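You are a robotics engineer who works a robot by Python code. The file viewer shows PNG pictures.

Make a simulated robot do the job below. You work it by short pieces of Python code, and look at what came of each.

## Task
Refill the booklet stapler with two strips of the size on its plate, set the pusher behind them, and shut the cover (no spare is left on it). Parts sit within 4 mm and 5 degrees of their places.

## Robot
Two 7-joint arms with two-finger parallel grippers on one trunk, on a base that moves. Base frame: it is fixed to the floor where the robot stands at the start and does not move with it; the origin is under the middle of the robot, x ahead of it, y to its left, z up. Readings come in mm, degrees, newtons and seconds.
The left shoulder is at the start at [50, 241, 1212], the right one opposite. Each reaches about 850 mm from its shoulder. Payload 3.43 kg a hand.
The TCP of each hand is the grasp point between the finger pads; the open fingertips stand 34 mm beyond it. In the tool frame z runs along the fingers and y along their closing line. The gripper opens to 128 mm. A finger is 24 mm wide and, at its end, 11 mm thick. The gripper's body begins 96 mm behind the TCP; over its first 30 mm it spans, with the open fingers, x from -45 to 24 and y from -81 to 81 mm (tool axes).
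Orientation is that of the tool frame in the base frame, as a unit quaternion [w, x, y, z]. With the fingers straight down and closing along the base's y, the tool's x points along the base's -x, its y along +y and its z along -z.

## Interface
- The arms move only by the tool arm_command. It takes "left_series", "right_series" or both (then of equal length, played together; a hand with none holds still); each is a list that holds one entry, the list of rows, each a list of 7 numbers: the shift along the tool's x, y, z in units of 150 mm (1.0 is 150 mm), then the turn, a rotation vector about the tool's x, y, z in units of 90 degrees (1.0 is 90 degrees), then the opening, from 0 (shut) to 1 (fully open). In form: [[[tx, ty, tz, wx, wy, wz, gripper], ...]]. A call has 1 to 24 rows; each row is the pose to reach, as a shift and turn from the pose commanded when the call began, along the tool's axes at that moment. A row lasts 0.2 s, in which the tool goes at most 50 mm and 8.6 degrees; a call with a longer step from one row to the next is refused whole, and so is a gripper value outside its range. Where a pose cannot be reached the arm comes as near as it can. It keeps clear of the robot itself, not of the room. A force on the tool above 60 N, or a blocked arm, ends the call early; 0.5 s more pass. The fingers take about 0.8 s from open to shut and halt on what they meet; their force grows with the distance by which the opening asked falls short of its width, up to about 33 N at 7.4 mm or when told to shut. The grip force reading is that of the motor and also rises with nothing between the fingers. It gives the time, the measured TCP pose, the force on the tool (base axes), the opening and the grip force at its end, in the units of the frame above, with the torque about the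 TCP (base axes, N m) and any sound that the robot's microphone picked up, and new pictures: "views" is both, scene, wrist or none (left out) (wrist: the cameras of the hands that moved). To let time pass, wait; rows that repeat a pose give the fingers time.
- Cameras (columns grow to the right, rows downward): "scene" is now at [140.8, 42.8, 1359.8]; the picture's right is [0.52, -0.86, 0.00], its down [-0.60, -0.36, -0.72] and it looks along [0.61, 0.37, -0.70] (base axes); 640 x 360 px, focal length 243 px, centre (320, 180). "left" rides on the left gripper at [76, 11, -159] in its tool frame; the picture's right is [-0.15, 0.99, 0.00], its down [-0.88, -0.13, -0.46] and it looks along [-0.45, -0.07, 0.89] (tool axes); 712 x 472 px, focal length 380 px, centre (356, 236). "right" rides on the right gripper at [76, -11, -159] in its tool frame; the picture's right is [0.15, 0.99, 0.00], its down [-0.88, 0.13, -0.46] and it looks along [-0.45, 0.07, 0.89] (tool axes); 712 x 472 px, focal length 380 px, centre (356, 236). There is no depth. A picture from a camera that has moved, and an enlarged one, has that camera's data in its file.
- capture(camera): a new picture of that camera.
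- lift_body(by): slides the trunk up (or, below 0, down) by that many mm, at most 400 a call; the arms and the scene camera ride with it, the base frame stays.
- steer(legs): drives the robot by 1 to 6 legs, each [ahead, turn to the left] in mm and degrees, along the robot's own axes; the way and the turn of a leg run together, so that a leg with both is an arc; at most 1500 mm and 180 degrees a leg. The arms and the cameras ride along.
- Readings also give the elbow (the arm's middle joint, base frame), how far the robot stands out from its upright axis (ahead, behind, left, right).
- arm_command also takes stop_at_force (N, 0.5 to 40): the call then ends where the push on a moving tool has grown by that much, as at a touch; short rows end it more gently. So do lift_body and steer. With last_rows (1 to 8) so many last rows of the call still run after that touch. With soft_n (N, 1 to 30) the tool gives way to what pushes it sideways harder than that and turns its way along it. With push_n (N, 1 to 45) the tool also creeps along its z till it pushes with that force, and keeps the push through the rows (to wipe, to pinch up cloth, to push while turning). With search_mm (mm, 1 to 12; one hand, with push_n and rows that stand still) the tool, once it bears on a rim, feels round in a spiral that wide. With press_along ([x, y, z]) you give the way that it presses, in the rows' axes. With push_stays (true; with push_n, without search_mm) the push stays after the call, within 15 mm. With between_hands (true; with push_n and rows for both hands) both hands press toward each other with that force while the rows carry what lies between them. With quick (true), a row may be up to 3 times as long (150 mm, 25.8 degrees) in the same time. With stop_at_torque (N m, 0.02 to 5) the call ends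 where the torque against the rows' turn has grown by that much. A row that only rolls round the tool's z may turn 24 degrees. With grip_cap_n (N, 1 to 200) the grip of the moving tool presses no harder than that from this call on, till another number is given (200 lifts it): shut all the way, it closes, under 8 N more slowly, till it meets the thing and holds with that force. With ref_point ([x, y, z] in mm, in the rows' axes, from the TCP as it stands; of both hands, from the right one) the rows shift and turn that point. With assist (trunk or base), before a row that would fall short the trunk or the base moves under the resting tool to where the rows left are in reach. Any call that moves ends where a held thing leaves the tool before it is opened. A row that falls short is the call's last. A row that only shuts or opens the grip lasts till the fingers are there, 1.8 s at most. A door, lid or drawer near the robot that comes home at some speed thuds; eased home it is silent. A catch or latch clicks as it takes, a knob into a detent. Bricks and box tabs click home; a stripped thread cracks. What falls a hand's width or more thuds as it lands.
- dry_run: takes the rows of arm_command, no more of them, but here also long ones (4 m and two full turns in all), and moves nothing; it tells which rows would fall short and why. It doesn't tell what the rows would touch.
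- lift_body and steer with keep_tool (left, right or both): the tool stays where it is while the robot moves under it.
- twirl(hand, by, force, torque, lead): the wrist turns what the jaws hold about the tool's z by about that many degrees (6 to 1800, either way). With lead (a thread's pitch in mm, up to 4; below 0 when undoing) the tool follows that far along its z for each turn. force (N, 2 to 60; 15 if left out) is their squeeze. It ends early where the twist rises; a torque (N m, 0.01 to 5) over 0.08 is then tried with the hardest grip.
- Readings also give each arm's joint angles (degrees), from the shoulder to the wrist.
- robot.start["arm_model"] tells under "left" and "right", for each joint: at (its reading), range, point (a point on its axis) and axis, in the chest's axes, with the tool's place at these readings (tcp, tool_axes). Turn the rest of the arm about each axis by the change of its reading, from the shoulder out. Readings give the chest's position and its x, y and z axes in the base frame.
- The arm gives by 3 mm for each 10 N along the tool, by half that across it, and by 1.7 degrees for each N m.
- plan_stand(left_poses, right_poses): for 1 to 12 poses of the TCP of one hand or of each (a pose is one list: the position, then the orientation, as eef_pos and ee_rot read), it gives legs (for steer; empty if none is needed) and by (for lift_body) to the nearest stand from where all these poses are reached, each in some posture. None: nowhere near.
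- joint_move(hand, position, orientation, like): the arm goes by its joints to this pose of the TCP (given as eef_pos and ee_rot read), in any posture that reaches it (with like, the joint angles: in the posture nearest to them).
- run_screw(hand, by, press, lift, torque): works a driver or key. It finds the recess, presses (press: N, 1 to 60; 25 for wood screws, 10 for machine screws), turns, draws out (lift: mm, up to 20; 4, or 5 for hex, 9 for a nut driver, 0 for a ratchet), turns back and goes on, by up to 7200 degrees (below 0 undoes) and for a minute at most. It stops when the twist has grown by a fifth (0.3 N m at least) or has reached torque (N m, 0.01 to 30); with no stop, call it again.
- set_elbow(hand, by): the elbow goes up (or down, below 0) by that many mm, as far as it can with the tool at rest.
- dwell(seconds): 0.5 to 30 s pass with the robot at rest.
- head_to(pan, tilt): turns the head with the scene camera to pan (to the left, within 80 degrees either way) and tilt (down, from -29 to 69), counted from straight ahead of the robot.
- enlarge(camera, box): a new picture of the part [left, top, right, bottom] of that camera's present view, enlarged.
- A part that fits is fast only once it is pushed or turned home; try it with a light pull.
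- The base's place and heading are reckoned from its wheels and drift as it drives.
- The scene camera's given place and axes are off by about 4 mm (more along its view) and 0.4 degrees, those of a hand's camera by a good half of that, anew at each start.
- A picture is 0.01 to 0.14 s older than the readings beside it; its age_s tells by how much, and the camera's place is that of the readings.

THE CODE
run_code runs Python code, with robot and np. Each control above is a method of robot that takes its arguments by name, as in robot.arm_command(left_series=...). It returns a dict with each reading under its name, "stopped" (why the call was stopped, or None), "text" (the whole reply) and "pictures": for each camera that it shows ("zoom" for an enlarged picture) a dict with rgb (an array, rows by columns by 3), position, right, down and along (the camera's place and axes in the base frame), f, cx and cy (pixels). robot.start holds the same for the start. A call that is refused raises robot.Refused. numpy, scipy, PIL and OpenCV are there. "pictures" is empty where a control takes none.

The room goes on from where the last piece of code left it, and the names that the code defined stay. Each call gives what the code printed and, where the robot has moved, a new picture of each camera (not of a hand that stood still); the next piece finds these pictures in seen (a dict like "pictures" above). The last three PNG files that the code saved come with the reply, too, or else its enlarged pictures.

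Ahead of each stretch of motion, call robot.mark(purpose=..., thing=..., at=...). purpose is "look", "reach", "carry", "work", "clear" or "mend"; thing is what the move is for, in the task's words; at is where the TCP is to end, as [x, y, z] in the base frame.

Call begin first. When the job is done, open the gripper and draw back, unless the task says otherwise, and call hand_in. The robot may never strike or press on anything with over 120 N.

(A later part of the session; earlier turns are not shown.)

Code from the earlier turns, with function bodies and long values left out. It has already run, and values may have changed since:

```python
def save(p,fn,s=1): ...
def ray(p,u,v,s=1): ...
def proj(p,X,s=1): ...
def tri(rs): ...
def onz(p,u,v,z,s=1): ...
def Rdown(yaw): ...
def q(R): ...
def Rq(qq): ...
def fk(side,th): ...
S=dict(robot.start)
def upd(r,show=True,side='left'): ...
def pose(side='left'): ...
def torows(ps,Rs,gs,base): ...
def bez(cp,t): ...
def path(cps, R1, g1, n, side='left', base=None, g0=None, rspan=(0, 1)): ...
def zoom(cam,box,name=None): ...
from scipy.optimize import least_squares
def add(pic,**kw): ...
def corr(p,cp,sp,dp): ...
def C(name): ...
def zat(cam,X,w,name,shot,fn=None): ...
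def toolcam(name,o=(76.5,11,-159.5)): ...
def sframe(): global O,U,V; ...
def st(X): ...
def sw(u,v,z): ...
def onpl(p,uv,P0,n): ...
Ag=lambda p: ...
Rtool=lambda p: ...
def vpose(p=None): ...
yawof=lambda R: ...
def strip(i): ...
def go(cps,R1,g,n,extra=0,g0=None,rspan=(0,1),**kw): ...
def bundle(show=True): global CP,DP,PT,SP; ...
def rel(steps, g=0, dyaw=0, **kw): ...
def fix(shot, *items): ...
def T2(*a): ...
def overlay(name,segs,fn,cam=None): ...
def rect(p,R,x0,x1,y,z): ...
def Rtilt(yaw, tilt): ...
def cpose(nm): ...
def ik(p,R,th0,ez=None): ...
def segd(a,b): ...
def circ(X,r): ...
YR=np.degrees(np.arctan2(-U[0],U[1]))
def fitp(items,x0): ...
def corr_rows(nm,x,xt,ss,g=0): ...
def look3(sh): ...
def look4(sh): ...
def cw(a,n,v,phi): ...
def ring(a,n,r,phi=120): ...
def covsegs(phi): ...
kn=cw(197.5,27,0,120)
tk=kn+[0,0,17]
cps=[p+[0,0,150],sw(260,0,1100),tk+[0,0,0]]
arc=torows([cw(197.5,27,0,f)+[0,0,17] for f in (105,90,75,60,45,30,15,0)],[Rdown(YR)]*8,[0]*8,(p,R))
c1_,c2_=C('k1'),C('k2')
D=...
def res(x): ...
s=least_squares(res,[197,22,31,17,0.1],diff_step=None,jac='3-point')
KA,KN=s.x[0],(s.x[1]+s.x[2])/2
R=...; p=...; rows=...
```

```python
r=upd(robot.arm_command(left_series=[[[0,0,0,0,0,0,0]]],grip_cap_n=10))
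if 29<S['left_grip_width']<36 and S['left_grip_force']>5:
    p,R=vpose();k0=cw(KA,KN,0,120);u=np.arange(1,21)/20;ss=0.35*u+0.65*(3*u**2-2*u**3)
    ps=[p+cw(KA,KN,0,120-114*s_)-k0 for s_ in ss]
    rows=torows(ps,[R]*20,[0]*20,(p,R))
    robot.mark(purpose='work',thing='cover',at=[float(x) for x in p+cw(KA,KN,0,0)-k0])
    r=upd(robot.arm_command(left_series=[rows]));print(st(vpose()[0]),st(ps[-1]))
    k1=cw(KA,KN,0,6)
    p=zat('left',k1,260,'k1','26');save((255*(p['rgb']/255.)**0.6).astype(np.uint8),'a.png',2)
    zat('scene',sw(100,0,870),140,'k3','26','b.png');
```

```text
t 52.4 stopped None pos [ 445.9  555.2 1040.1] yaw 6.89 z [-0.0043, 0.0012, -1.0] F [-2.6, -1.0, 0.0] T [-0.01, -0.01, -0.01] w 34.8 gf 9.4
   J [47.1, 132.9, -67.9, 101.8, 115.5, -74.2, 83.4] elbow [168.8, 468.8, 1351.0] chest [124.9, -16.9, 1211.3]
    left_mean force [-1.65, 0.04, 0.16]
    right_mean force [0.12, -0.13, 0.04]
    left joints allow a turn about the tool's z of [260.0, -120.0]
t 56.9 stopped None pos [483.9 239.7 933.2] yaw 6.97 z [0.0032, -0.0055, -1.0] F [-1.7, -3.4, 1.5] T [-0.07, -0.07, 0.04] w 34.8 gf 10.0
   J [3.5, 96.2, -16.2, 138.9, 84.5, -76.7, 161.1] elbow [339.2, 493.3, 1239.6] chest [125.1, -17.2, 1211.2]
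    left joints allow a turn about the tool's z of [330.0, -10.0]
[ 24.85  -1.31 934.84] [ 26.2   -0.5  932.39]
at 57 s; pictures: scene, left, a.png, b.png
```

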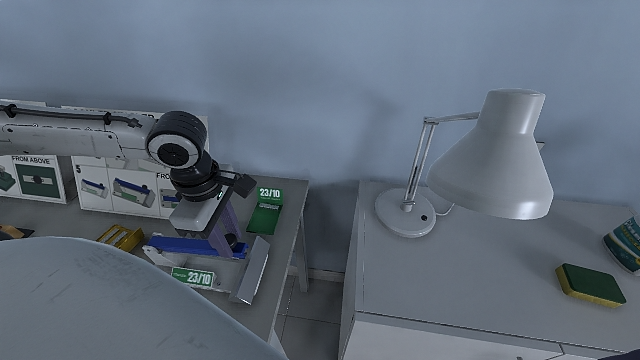

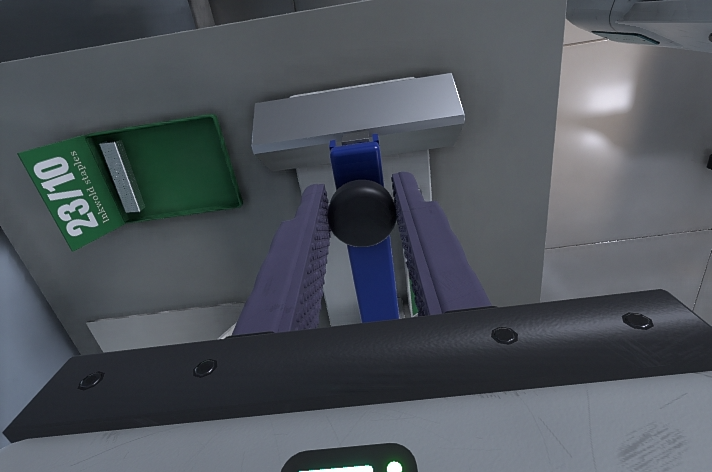

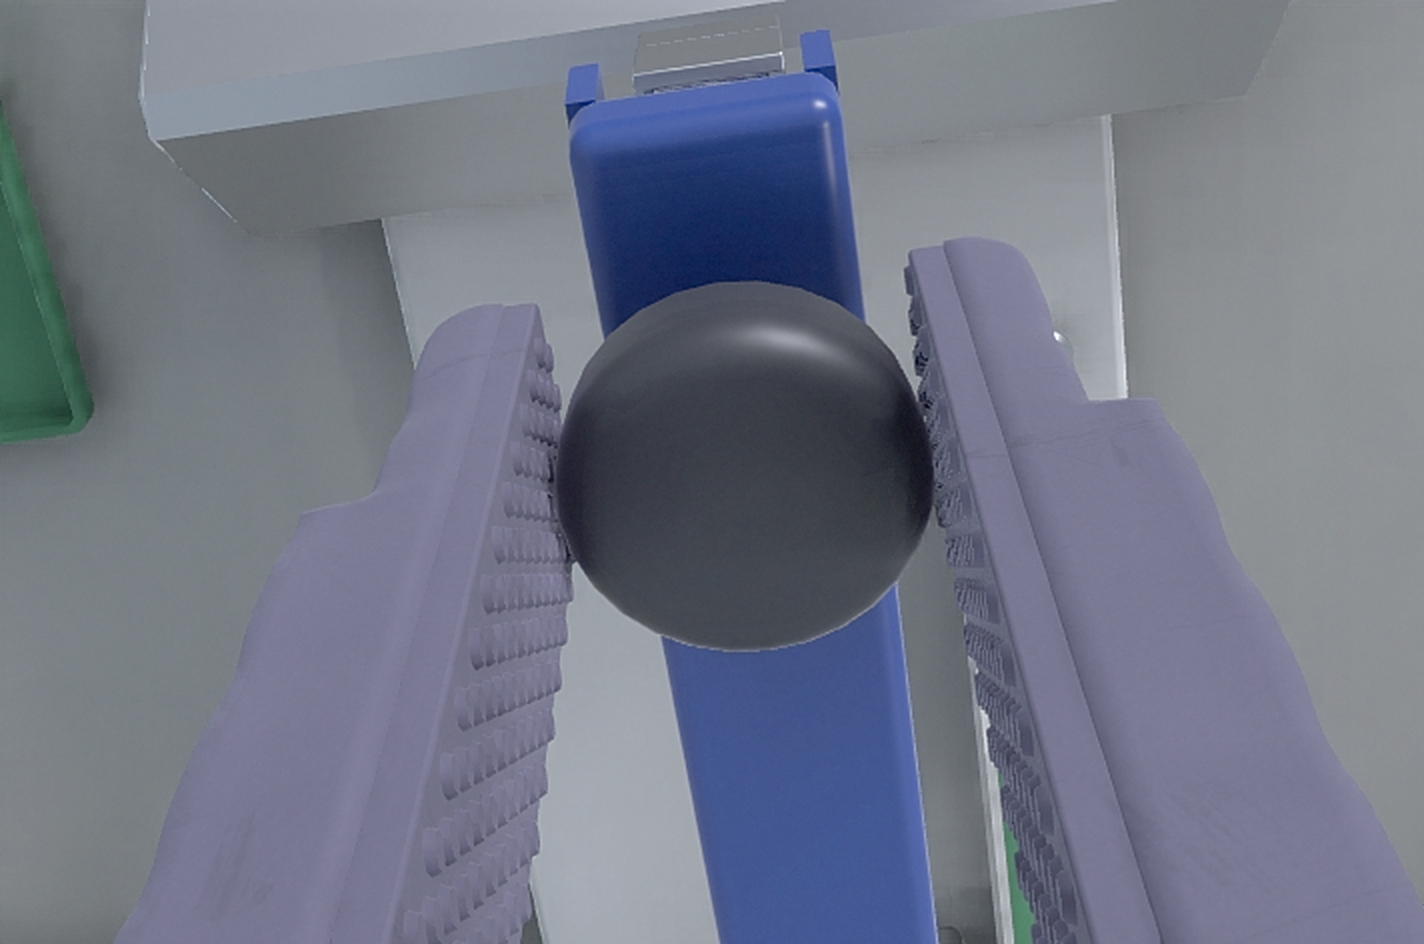

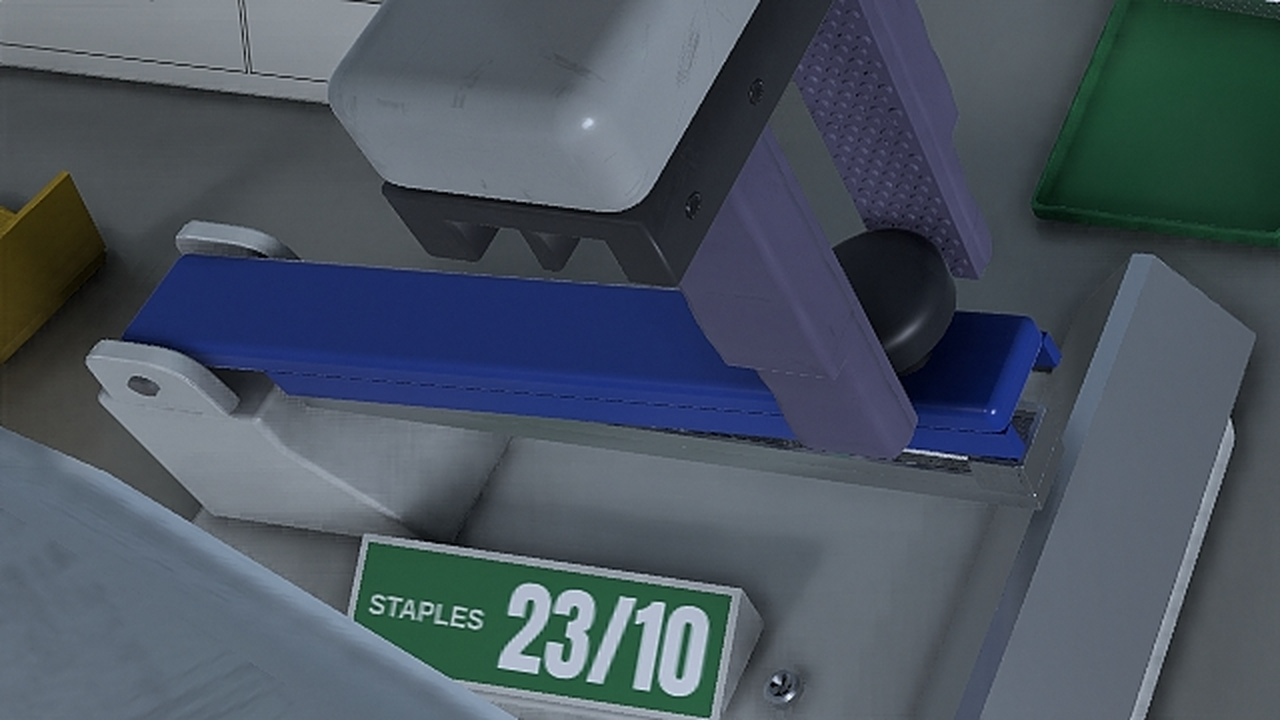

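```python
k6=st(cw(KA,KN,0,6))
steps=[tuple(st(cw(KA,KN,0,f))-k6+[-.4,-.25,0]) for f in (4.6,3.2,2,1.1,0.4,-0.1,-0.5,-0.9,-1.3,-1.7)]
r=rel(steps,stop_at_force=10);print(r['text'])
p=zat('left',cw(KA,KN,0,0),300,'k1','27');save((255*(p['rgb']/255.)**0.6).astype(np.uint8),'a.png',2)
zat('scene',sw(100,0,870),140,'k3','27','b.png');
```

```text
t 59.3 stopped stopped in row 10 (left hand): the force on the tool changed by as much as was asked; the commanded pose now lies on the row's line, as far along as the tool got pos [485.7 235.8 912.5] yaw 6.97 z [0.003, -0.0027, -1.0] F [-2.2, -2.5, -0.1] T [-0.04, -0.06, 0.0] w 34.8 gf 9.9
   J [1.2, 89.4, -16.0, 138.1, 78.5, -80.4, 161.7] elbow [337.6, 495.6, 1201.1] chest [125.0, -17.1, 1211.0]
    left joints allow a turn about the tool's z of [330.0, -10.0]
    heard click
    stopped in row 10 (left hand) the force on the tool changed by as much as was asked; the commanded pose now lies on the row's line, as far along as the tool got
   st [ 19.91  -0.8  914.41] moved [ -4.94   0.51 -20.42] yaw 6.93
clock: 59.3
left_eef_pos: [485.7, 235.8, 912.5]
left_ee_rot: [0.0, 0.749, -0.663, 0.002]
left_force: [-2.2, -2.5, -0.1]
left_ft_torque: [-0.04, -0.06, 0.0]
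left_grip_width: 34.8
left_grip_force: 9.9
left_joint angles: [1.2, 89.4, -16.0, 138.1, 78.5, -80.4, 161.7]
left_elbow: [337.6, 495.6, 1201.1]
right_eef_pos: [311.1, -244.6, 1134.3]
right_ee_rot: [-0.001, 0.137, 0.991, 0.0]
right_force: [-0.2, 0.6, 0.3]
right_ft_torque: [-0.01, -0.03, -0.05]
right_grip_width: 127.9
right_grip_force: 0.0
right_joint angles: [113.8, 48.9, -73.0, 137.5, -53.1, 100.4, -85.4]
right_elbow: [239.5, -530.1, 1304.5]
left joints allow a turn about the tool's z of: [330.0, -10.0]
trunk travel left (down, up): [-382.0, 19.0]
robot x, y, heading: [125.3, -17.1, -15.6]
stands out: [347.0, 280.0, 614.0, 528.0]
chest position: [125.0, -17.1, 1211.0]
chest axes: [[0.9632, -0.2689, 0.0002], [0.2689, 0.9632, 0.0003], [-0.0003, -0.0003, 1.0]]
head pan, tilt: [31.2, 44.3]
heard: click
stopped in row 10 (left hand): the force on the tool changed by as much as was asked; the commanded pose now lies on the row's line, as far along as the tool got
at 59 s; pictures: scene, left, a.png, b.png
```

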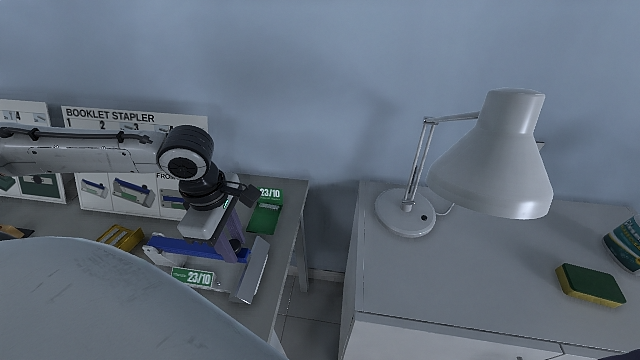

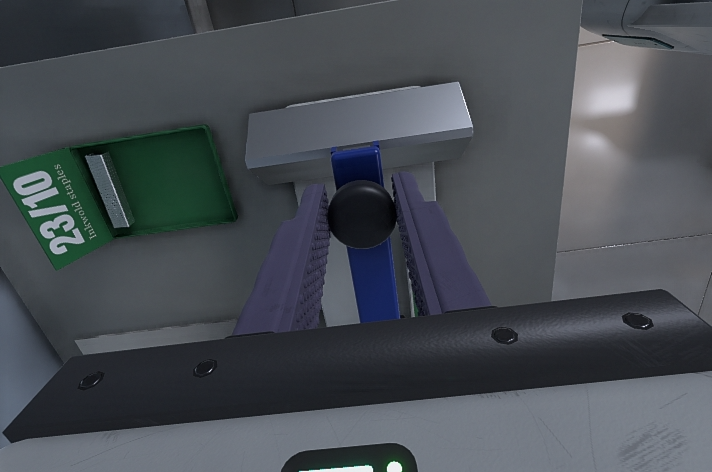

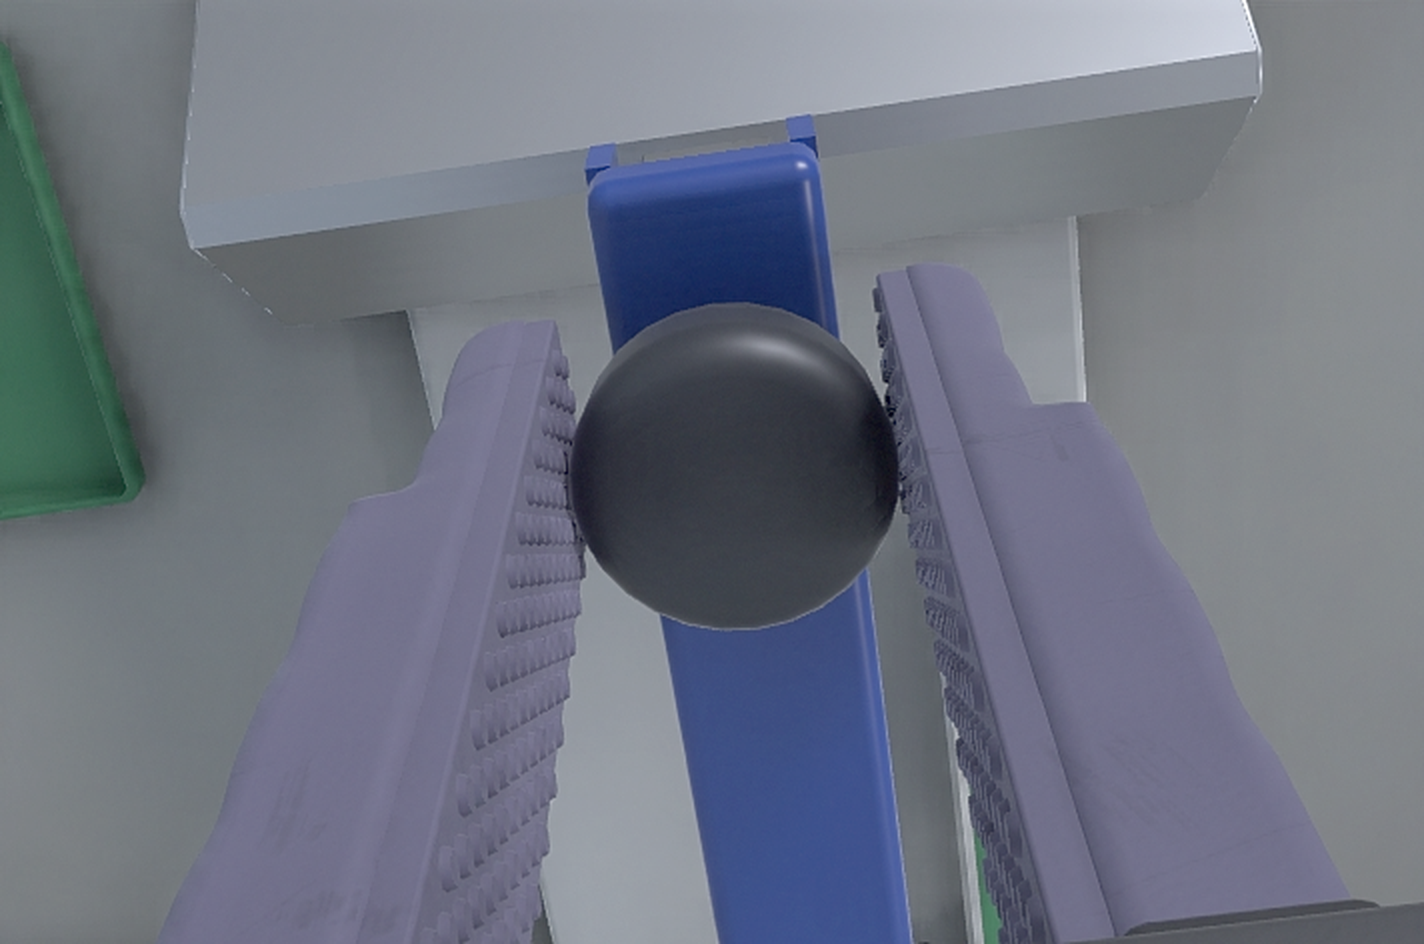

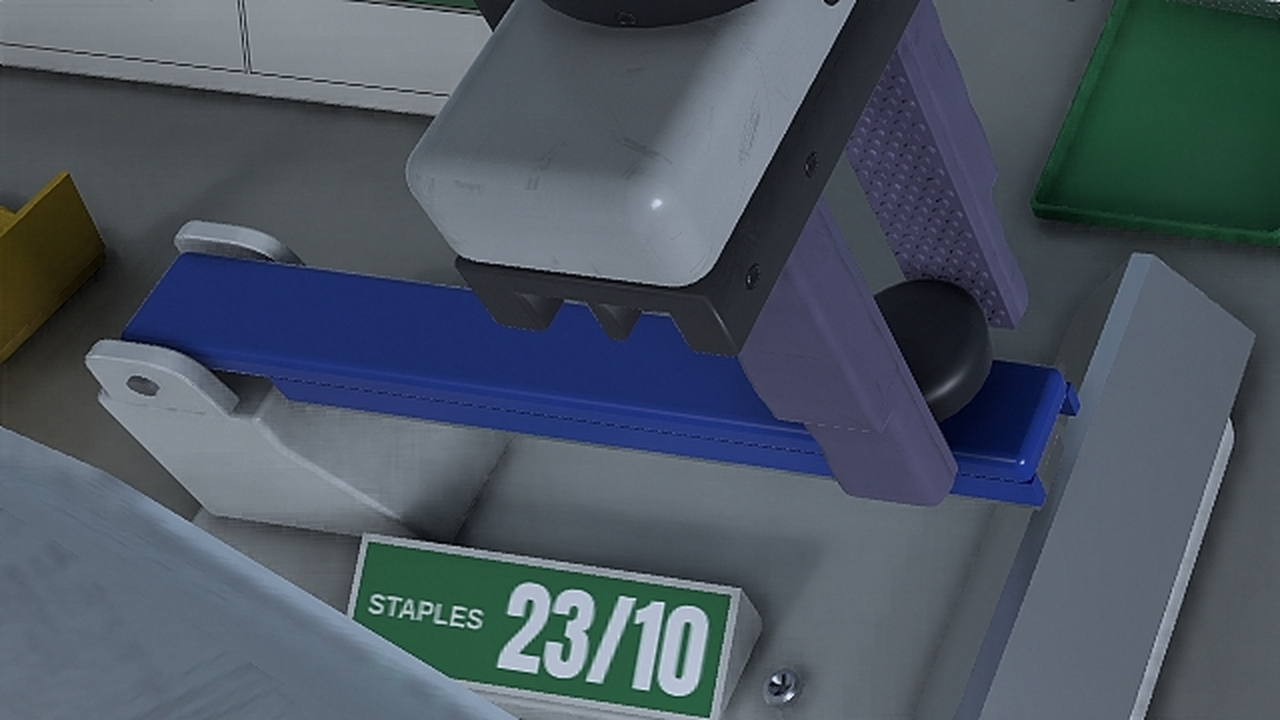

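```python
fix('27scene',('k3',dict(pin=(143,385),pTL=(363,534),pTR=(740,587),screw1=(781,686))))
c=C('k3');a=st(onpl(c,(290,399),sw(0,-13.2,0),V));b=st(onpl(c,(1041,506),sw(0,-13.2,0),V));ang=np.degrees(np.arctan2(b[2]-a[2],a[0]-b[0]));print(a,b,ang)
if abs(ang)<0.8:
    p,R=vpose();end=sw(70,0,1040)
    robot.mark(purpose='clear',thing='cover',at=[float(x) for x in end])
    upd(robot.arm_command(left_series=[[[0,0,0,0,0,0,60/128]]]))
    go([p+[0,0,80],end],R,100,7,g0=60)
    zat('scene',sw(100,0,870),140,'k4','28','a.png')
    p=zoom('scene',[0,90,330,310],'fin');save(p,'b.png',2)
```

```text
27scene [-0.01 -0.03 -0.01 -0.01 -0.    0.01] res [-0.41  0.45  0.03 -0.34  0.7   0.77 -0.2  -0.83]
[191.73 -13.2  854.29] [ -4.6  -13.2  853.97] -0.09238604069976011
t 60.1 stopped None pos [485.2 237.1 914.3] yaw 6.97 z [0.003, -0.0027, -1.0] F [-0.3, 0.4, -0.3] T [-0.01, 0.01, -0.02] w 59.9 gf 0.0
   J [1.1, 90.0, -16.0, 138.0, 78.7, -79.8, 161.6] elbow [338.1, 497.3, 1204.0] chest [125.3, -16.8, 1211.2]
    left_mean force [-1.39, -2.01, -0.2]
    right_mean force [0.08, 0.21, 0.12]
    left joints allow a turn about the tool's z of [330.0, -10.0]
t 61.9 stopped None pos [ 479.4  285.8 1039.8] yaw 6.97 z [0.003, -0.0027, -1.0] F [0.1, -0.1, 0.1] T [-0.01, -0.02, 0.02] w 99.6 gf 0.1
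   J [29.7, 118.7, -27.3, 136.7, 111.2, -75.7, 142.8] elbow [258.7, 483.0, 1339.1] chest [125.1, -16.8, 1211.2]
    left joints allow a turn about the tool's z of [320.0, -40.0]
   vpose [ 478.99  285.52 1039.74] yaw 6.89 [0.0013, -0.0032, -1.0] err [ 0.43 -0.07 -0.26] st [  69.88    0.42 1039.74]
at 62 s; pictures: scene, left, a.png, b.png
```

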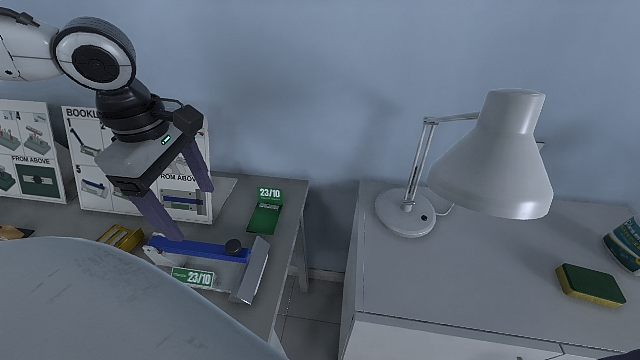

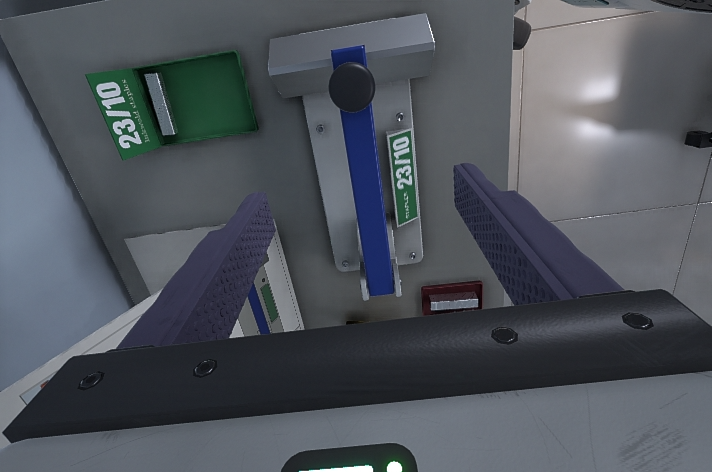

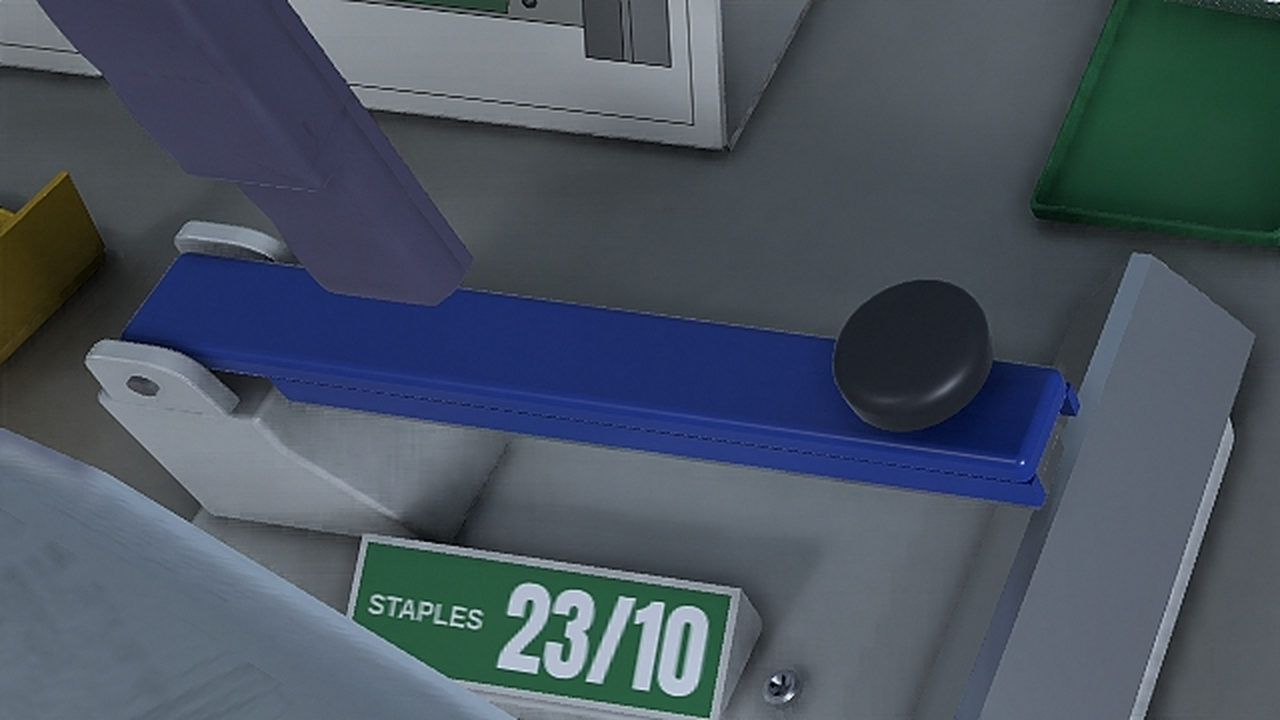

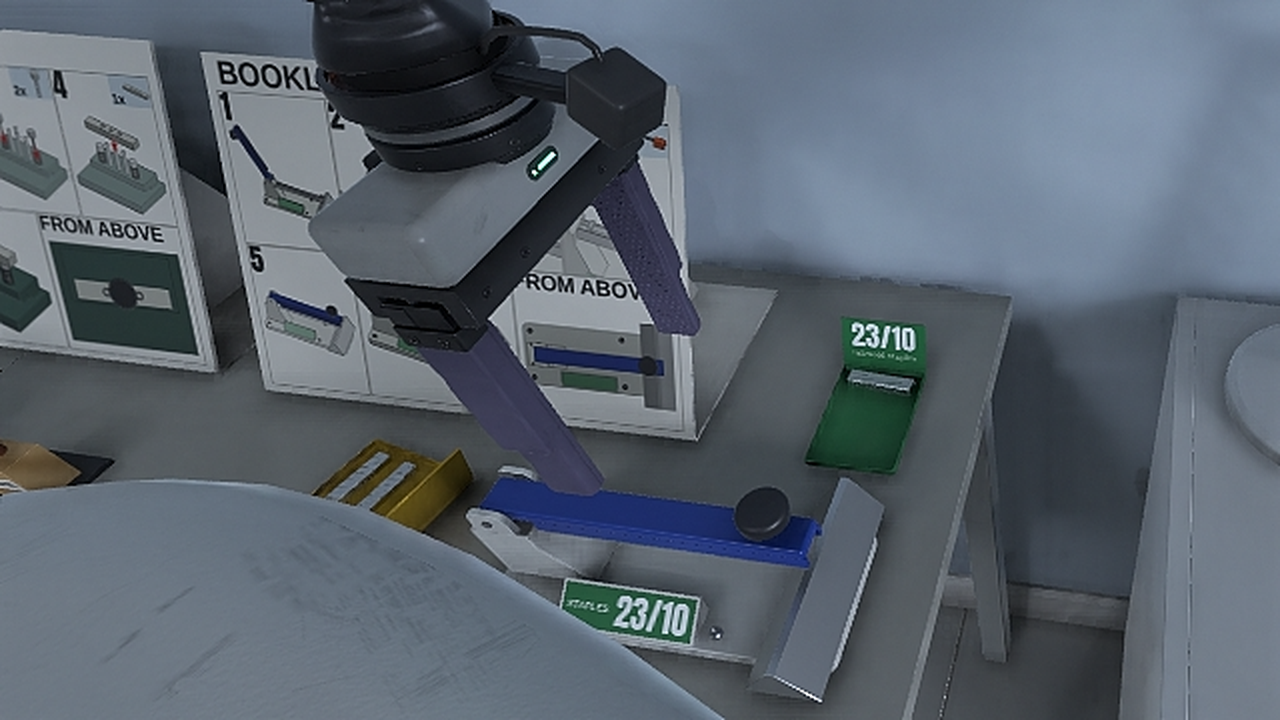

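Request:
hand_in()

```text
Handed in.
```

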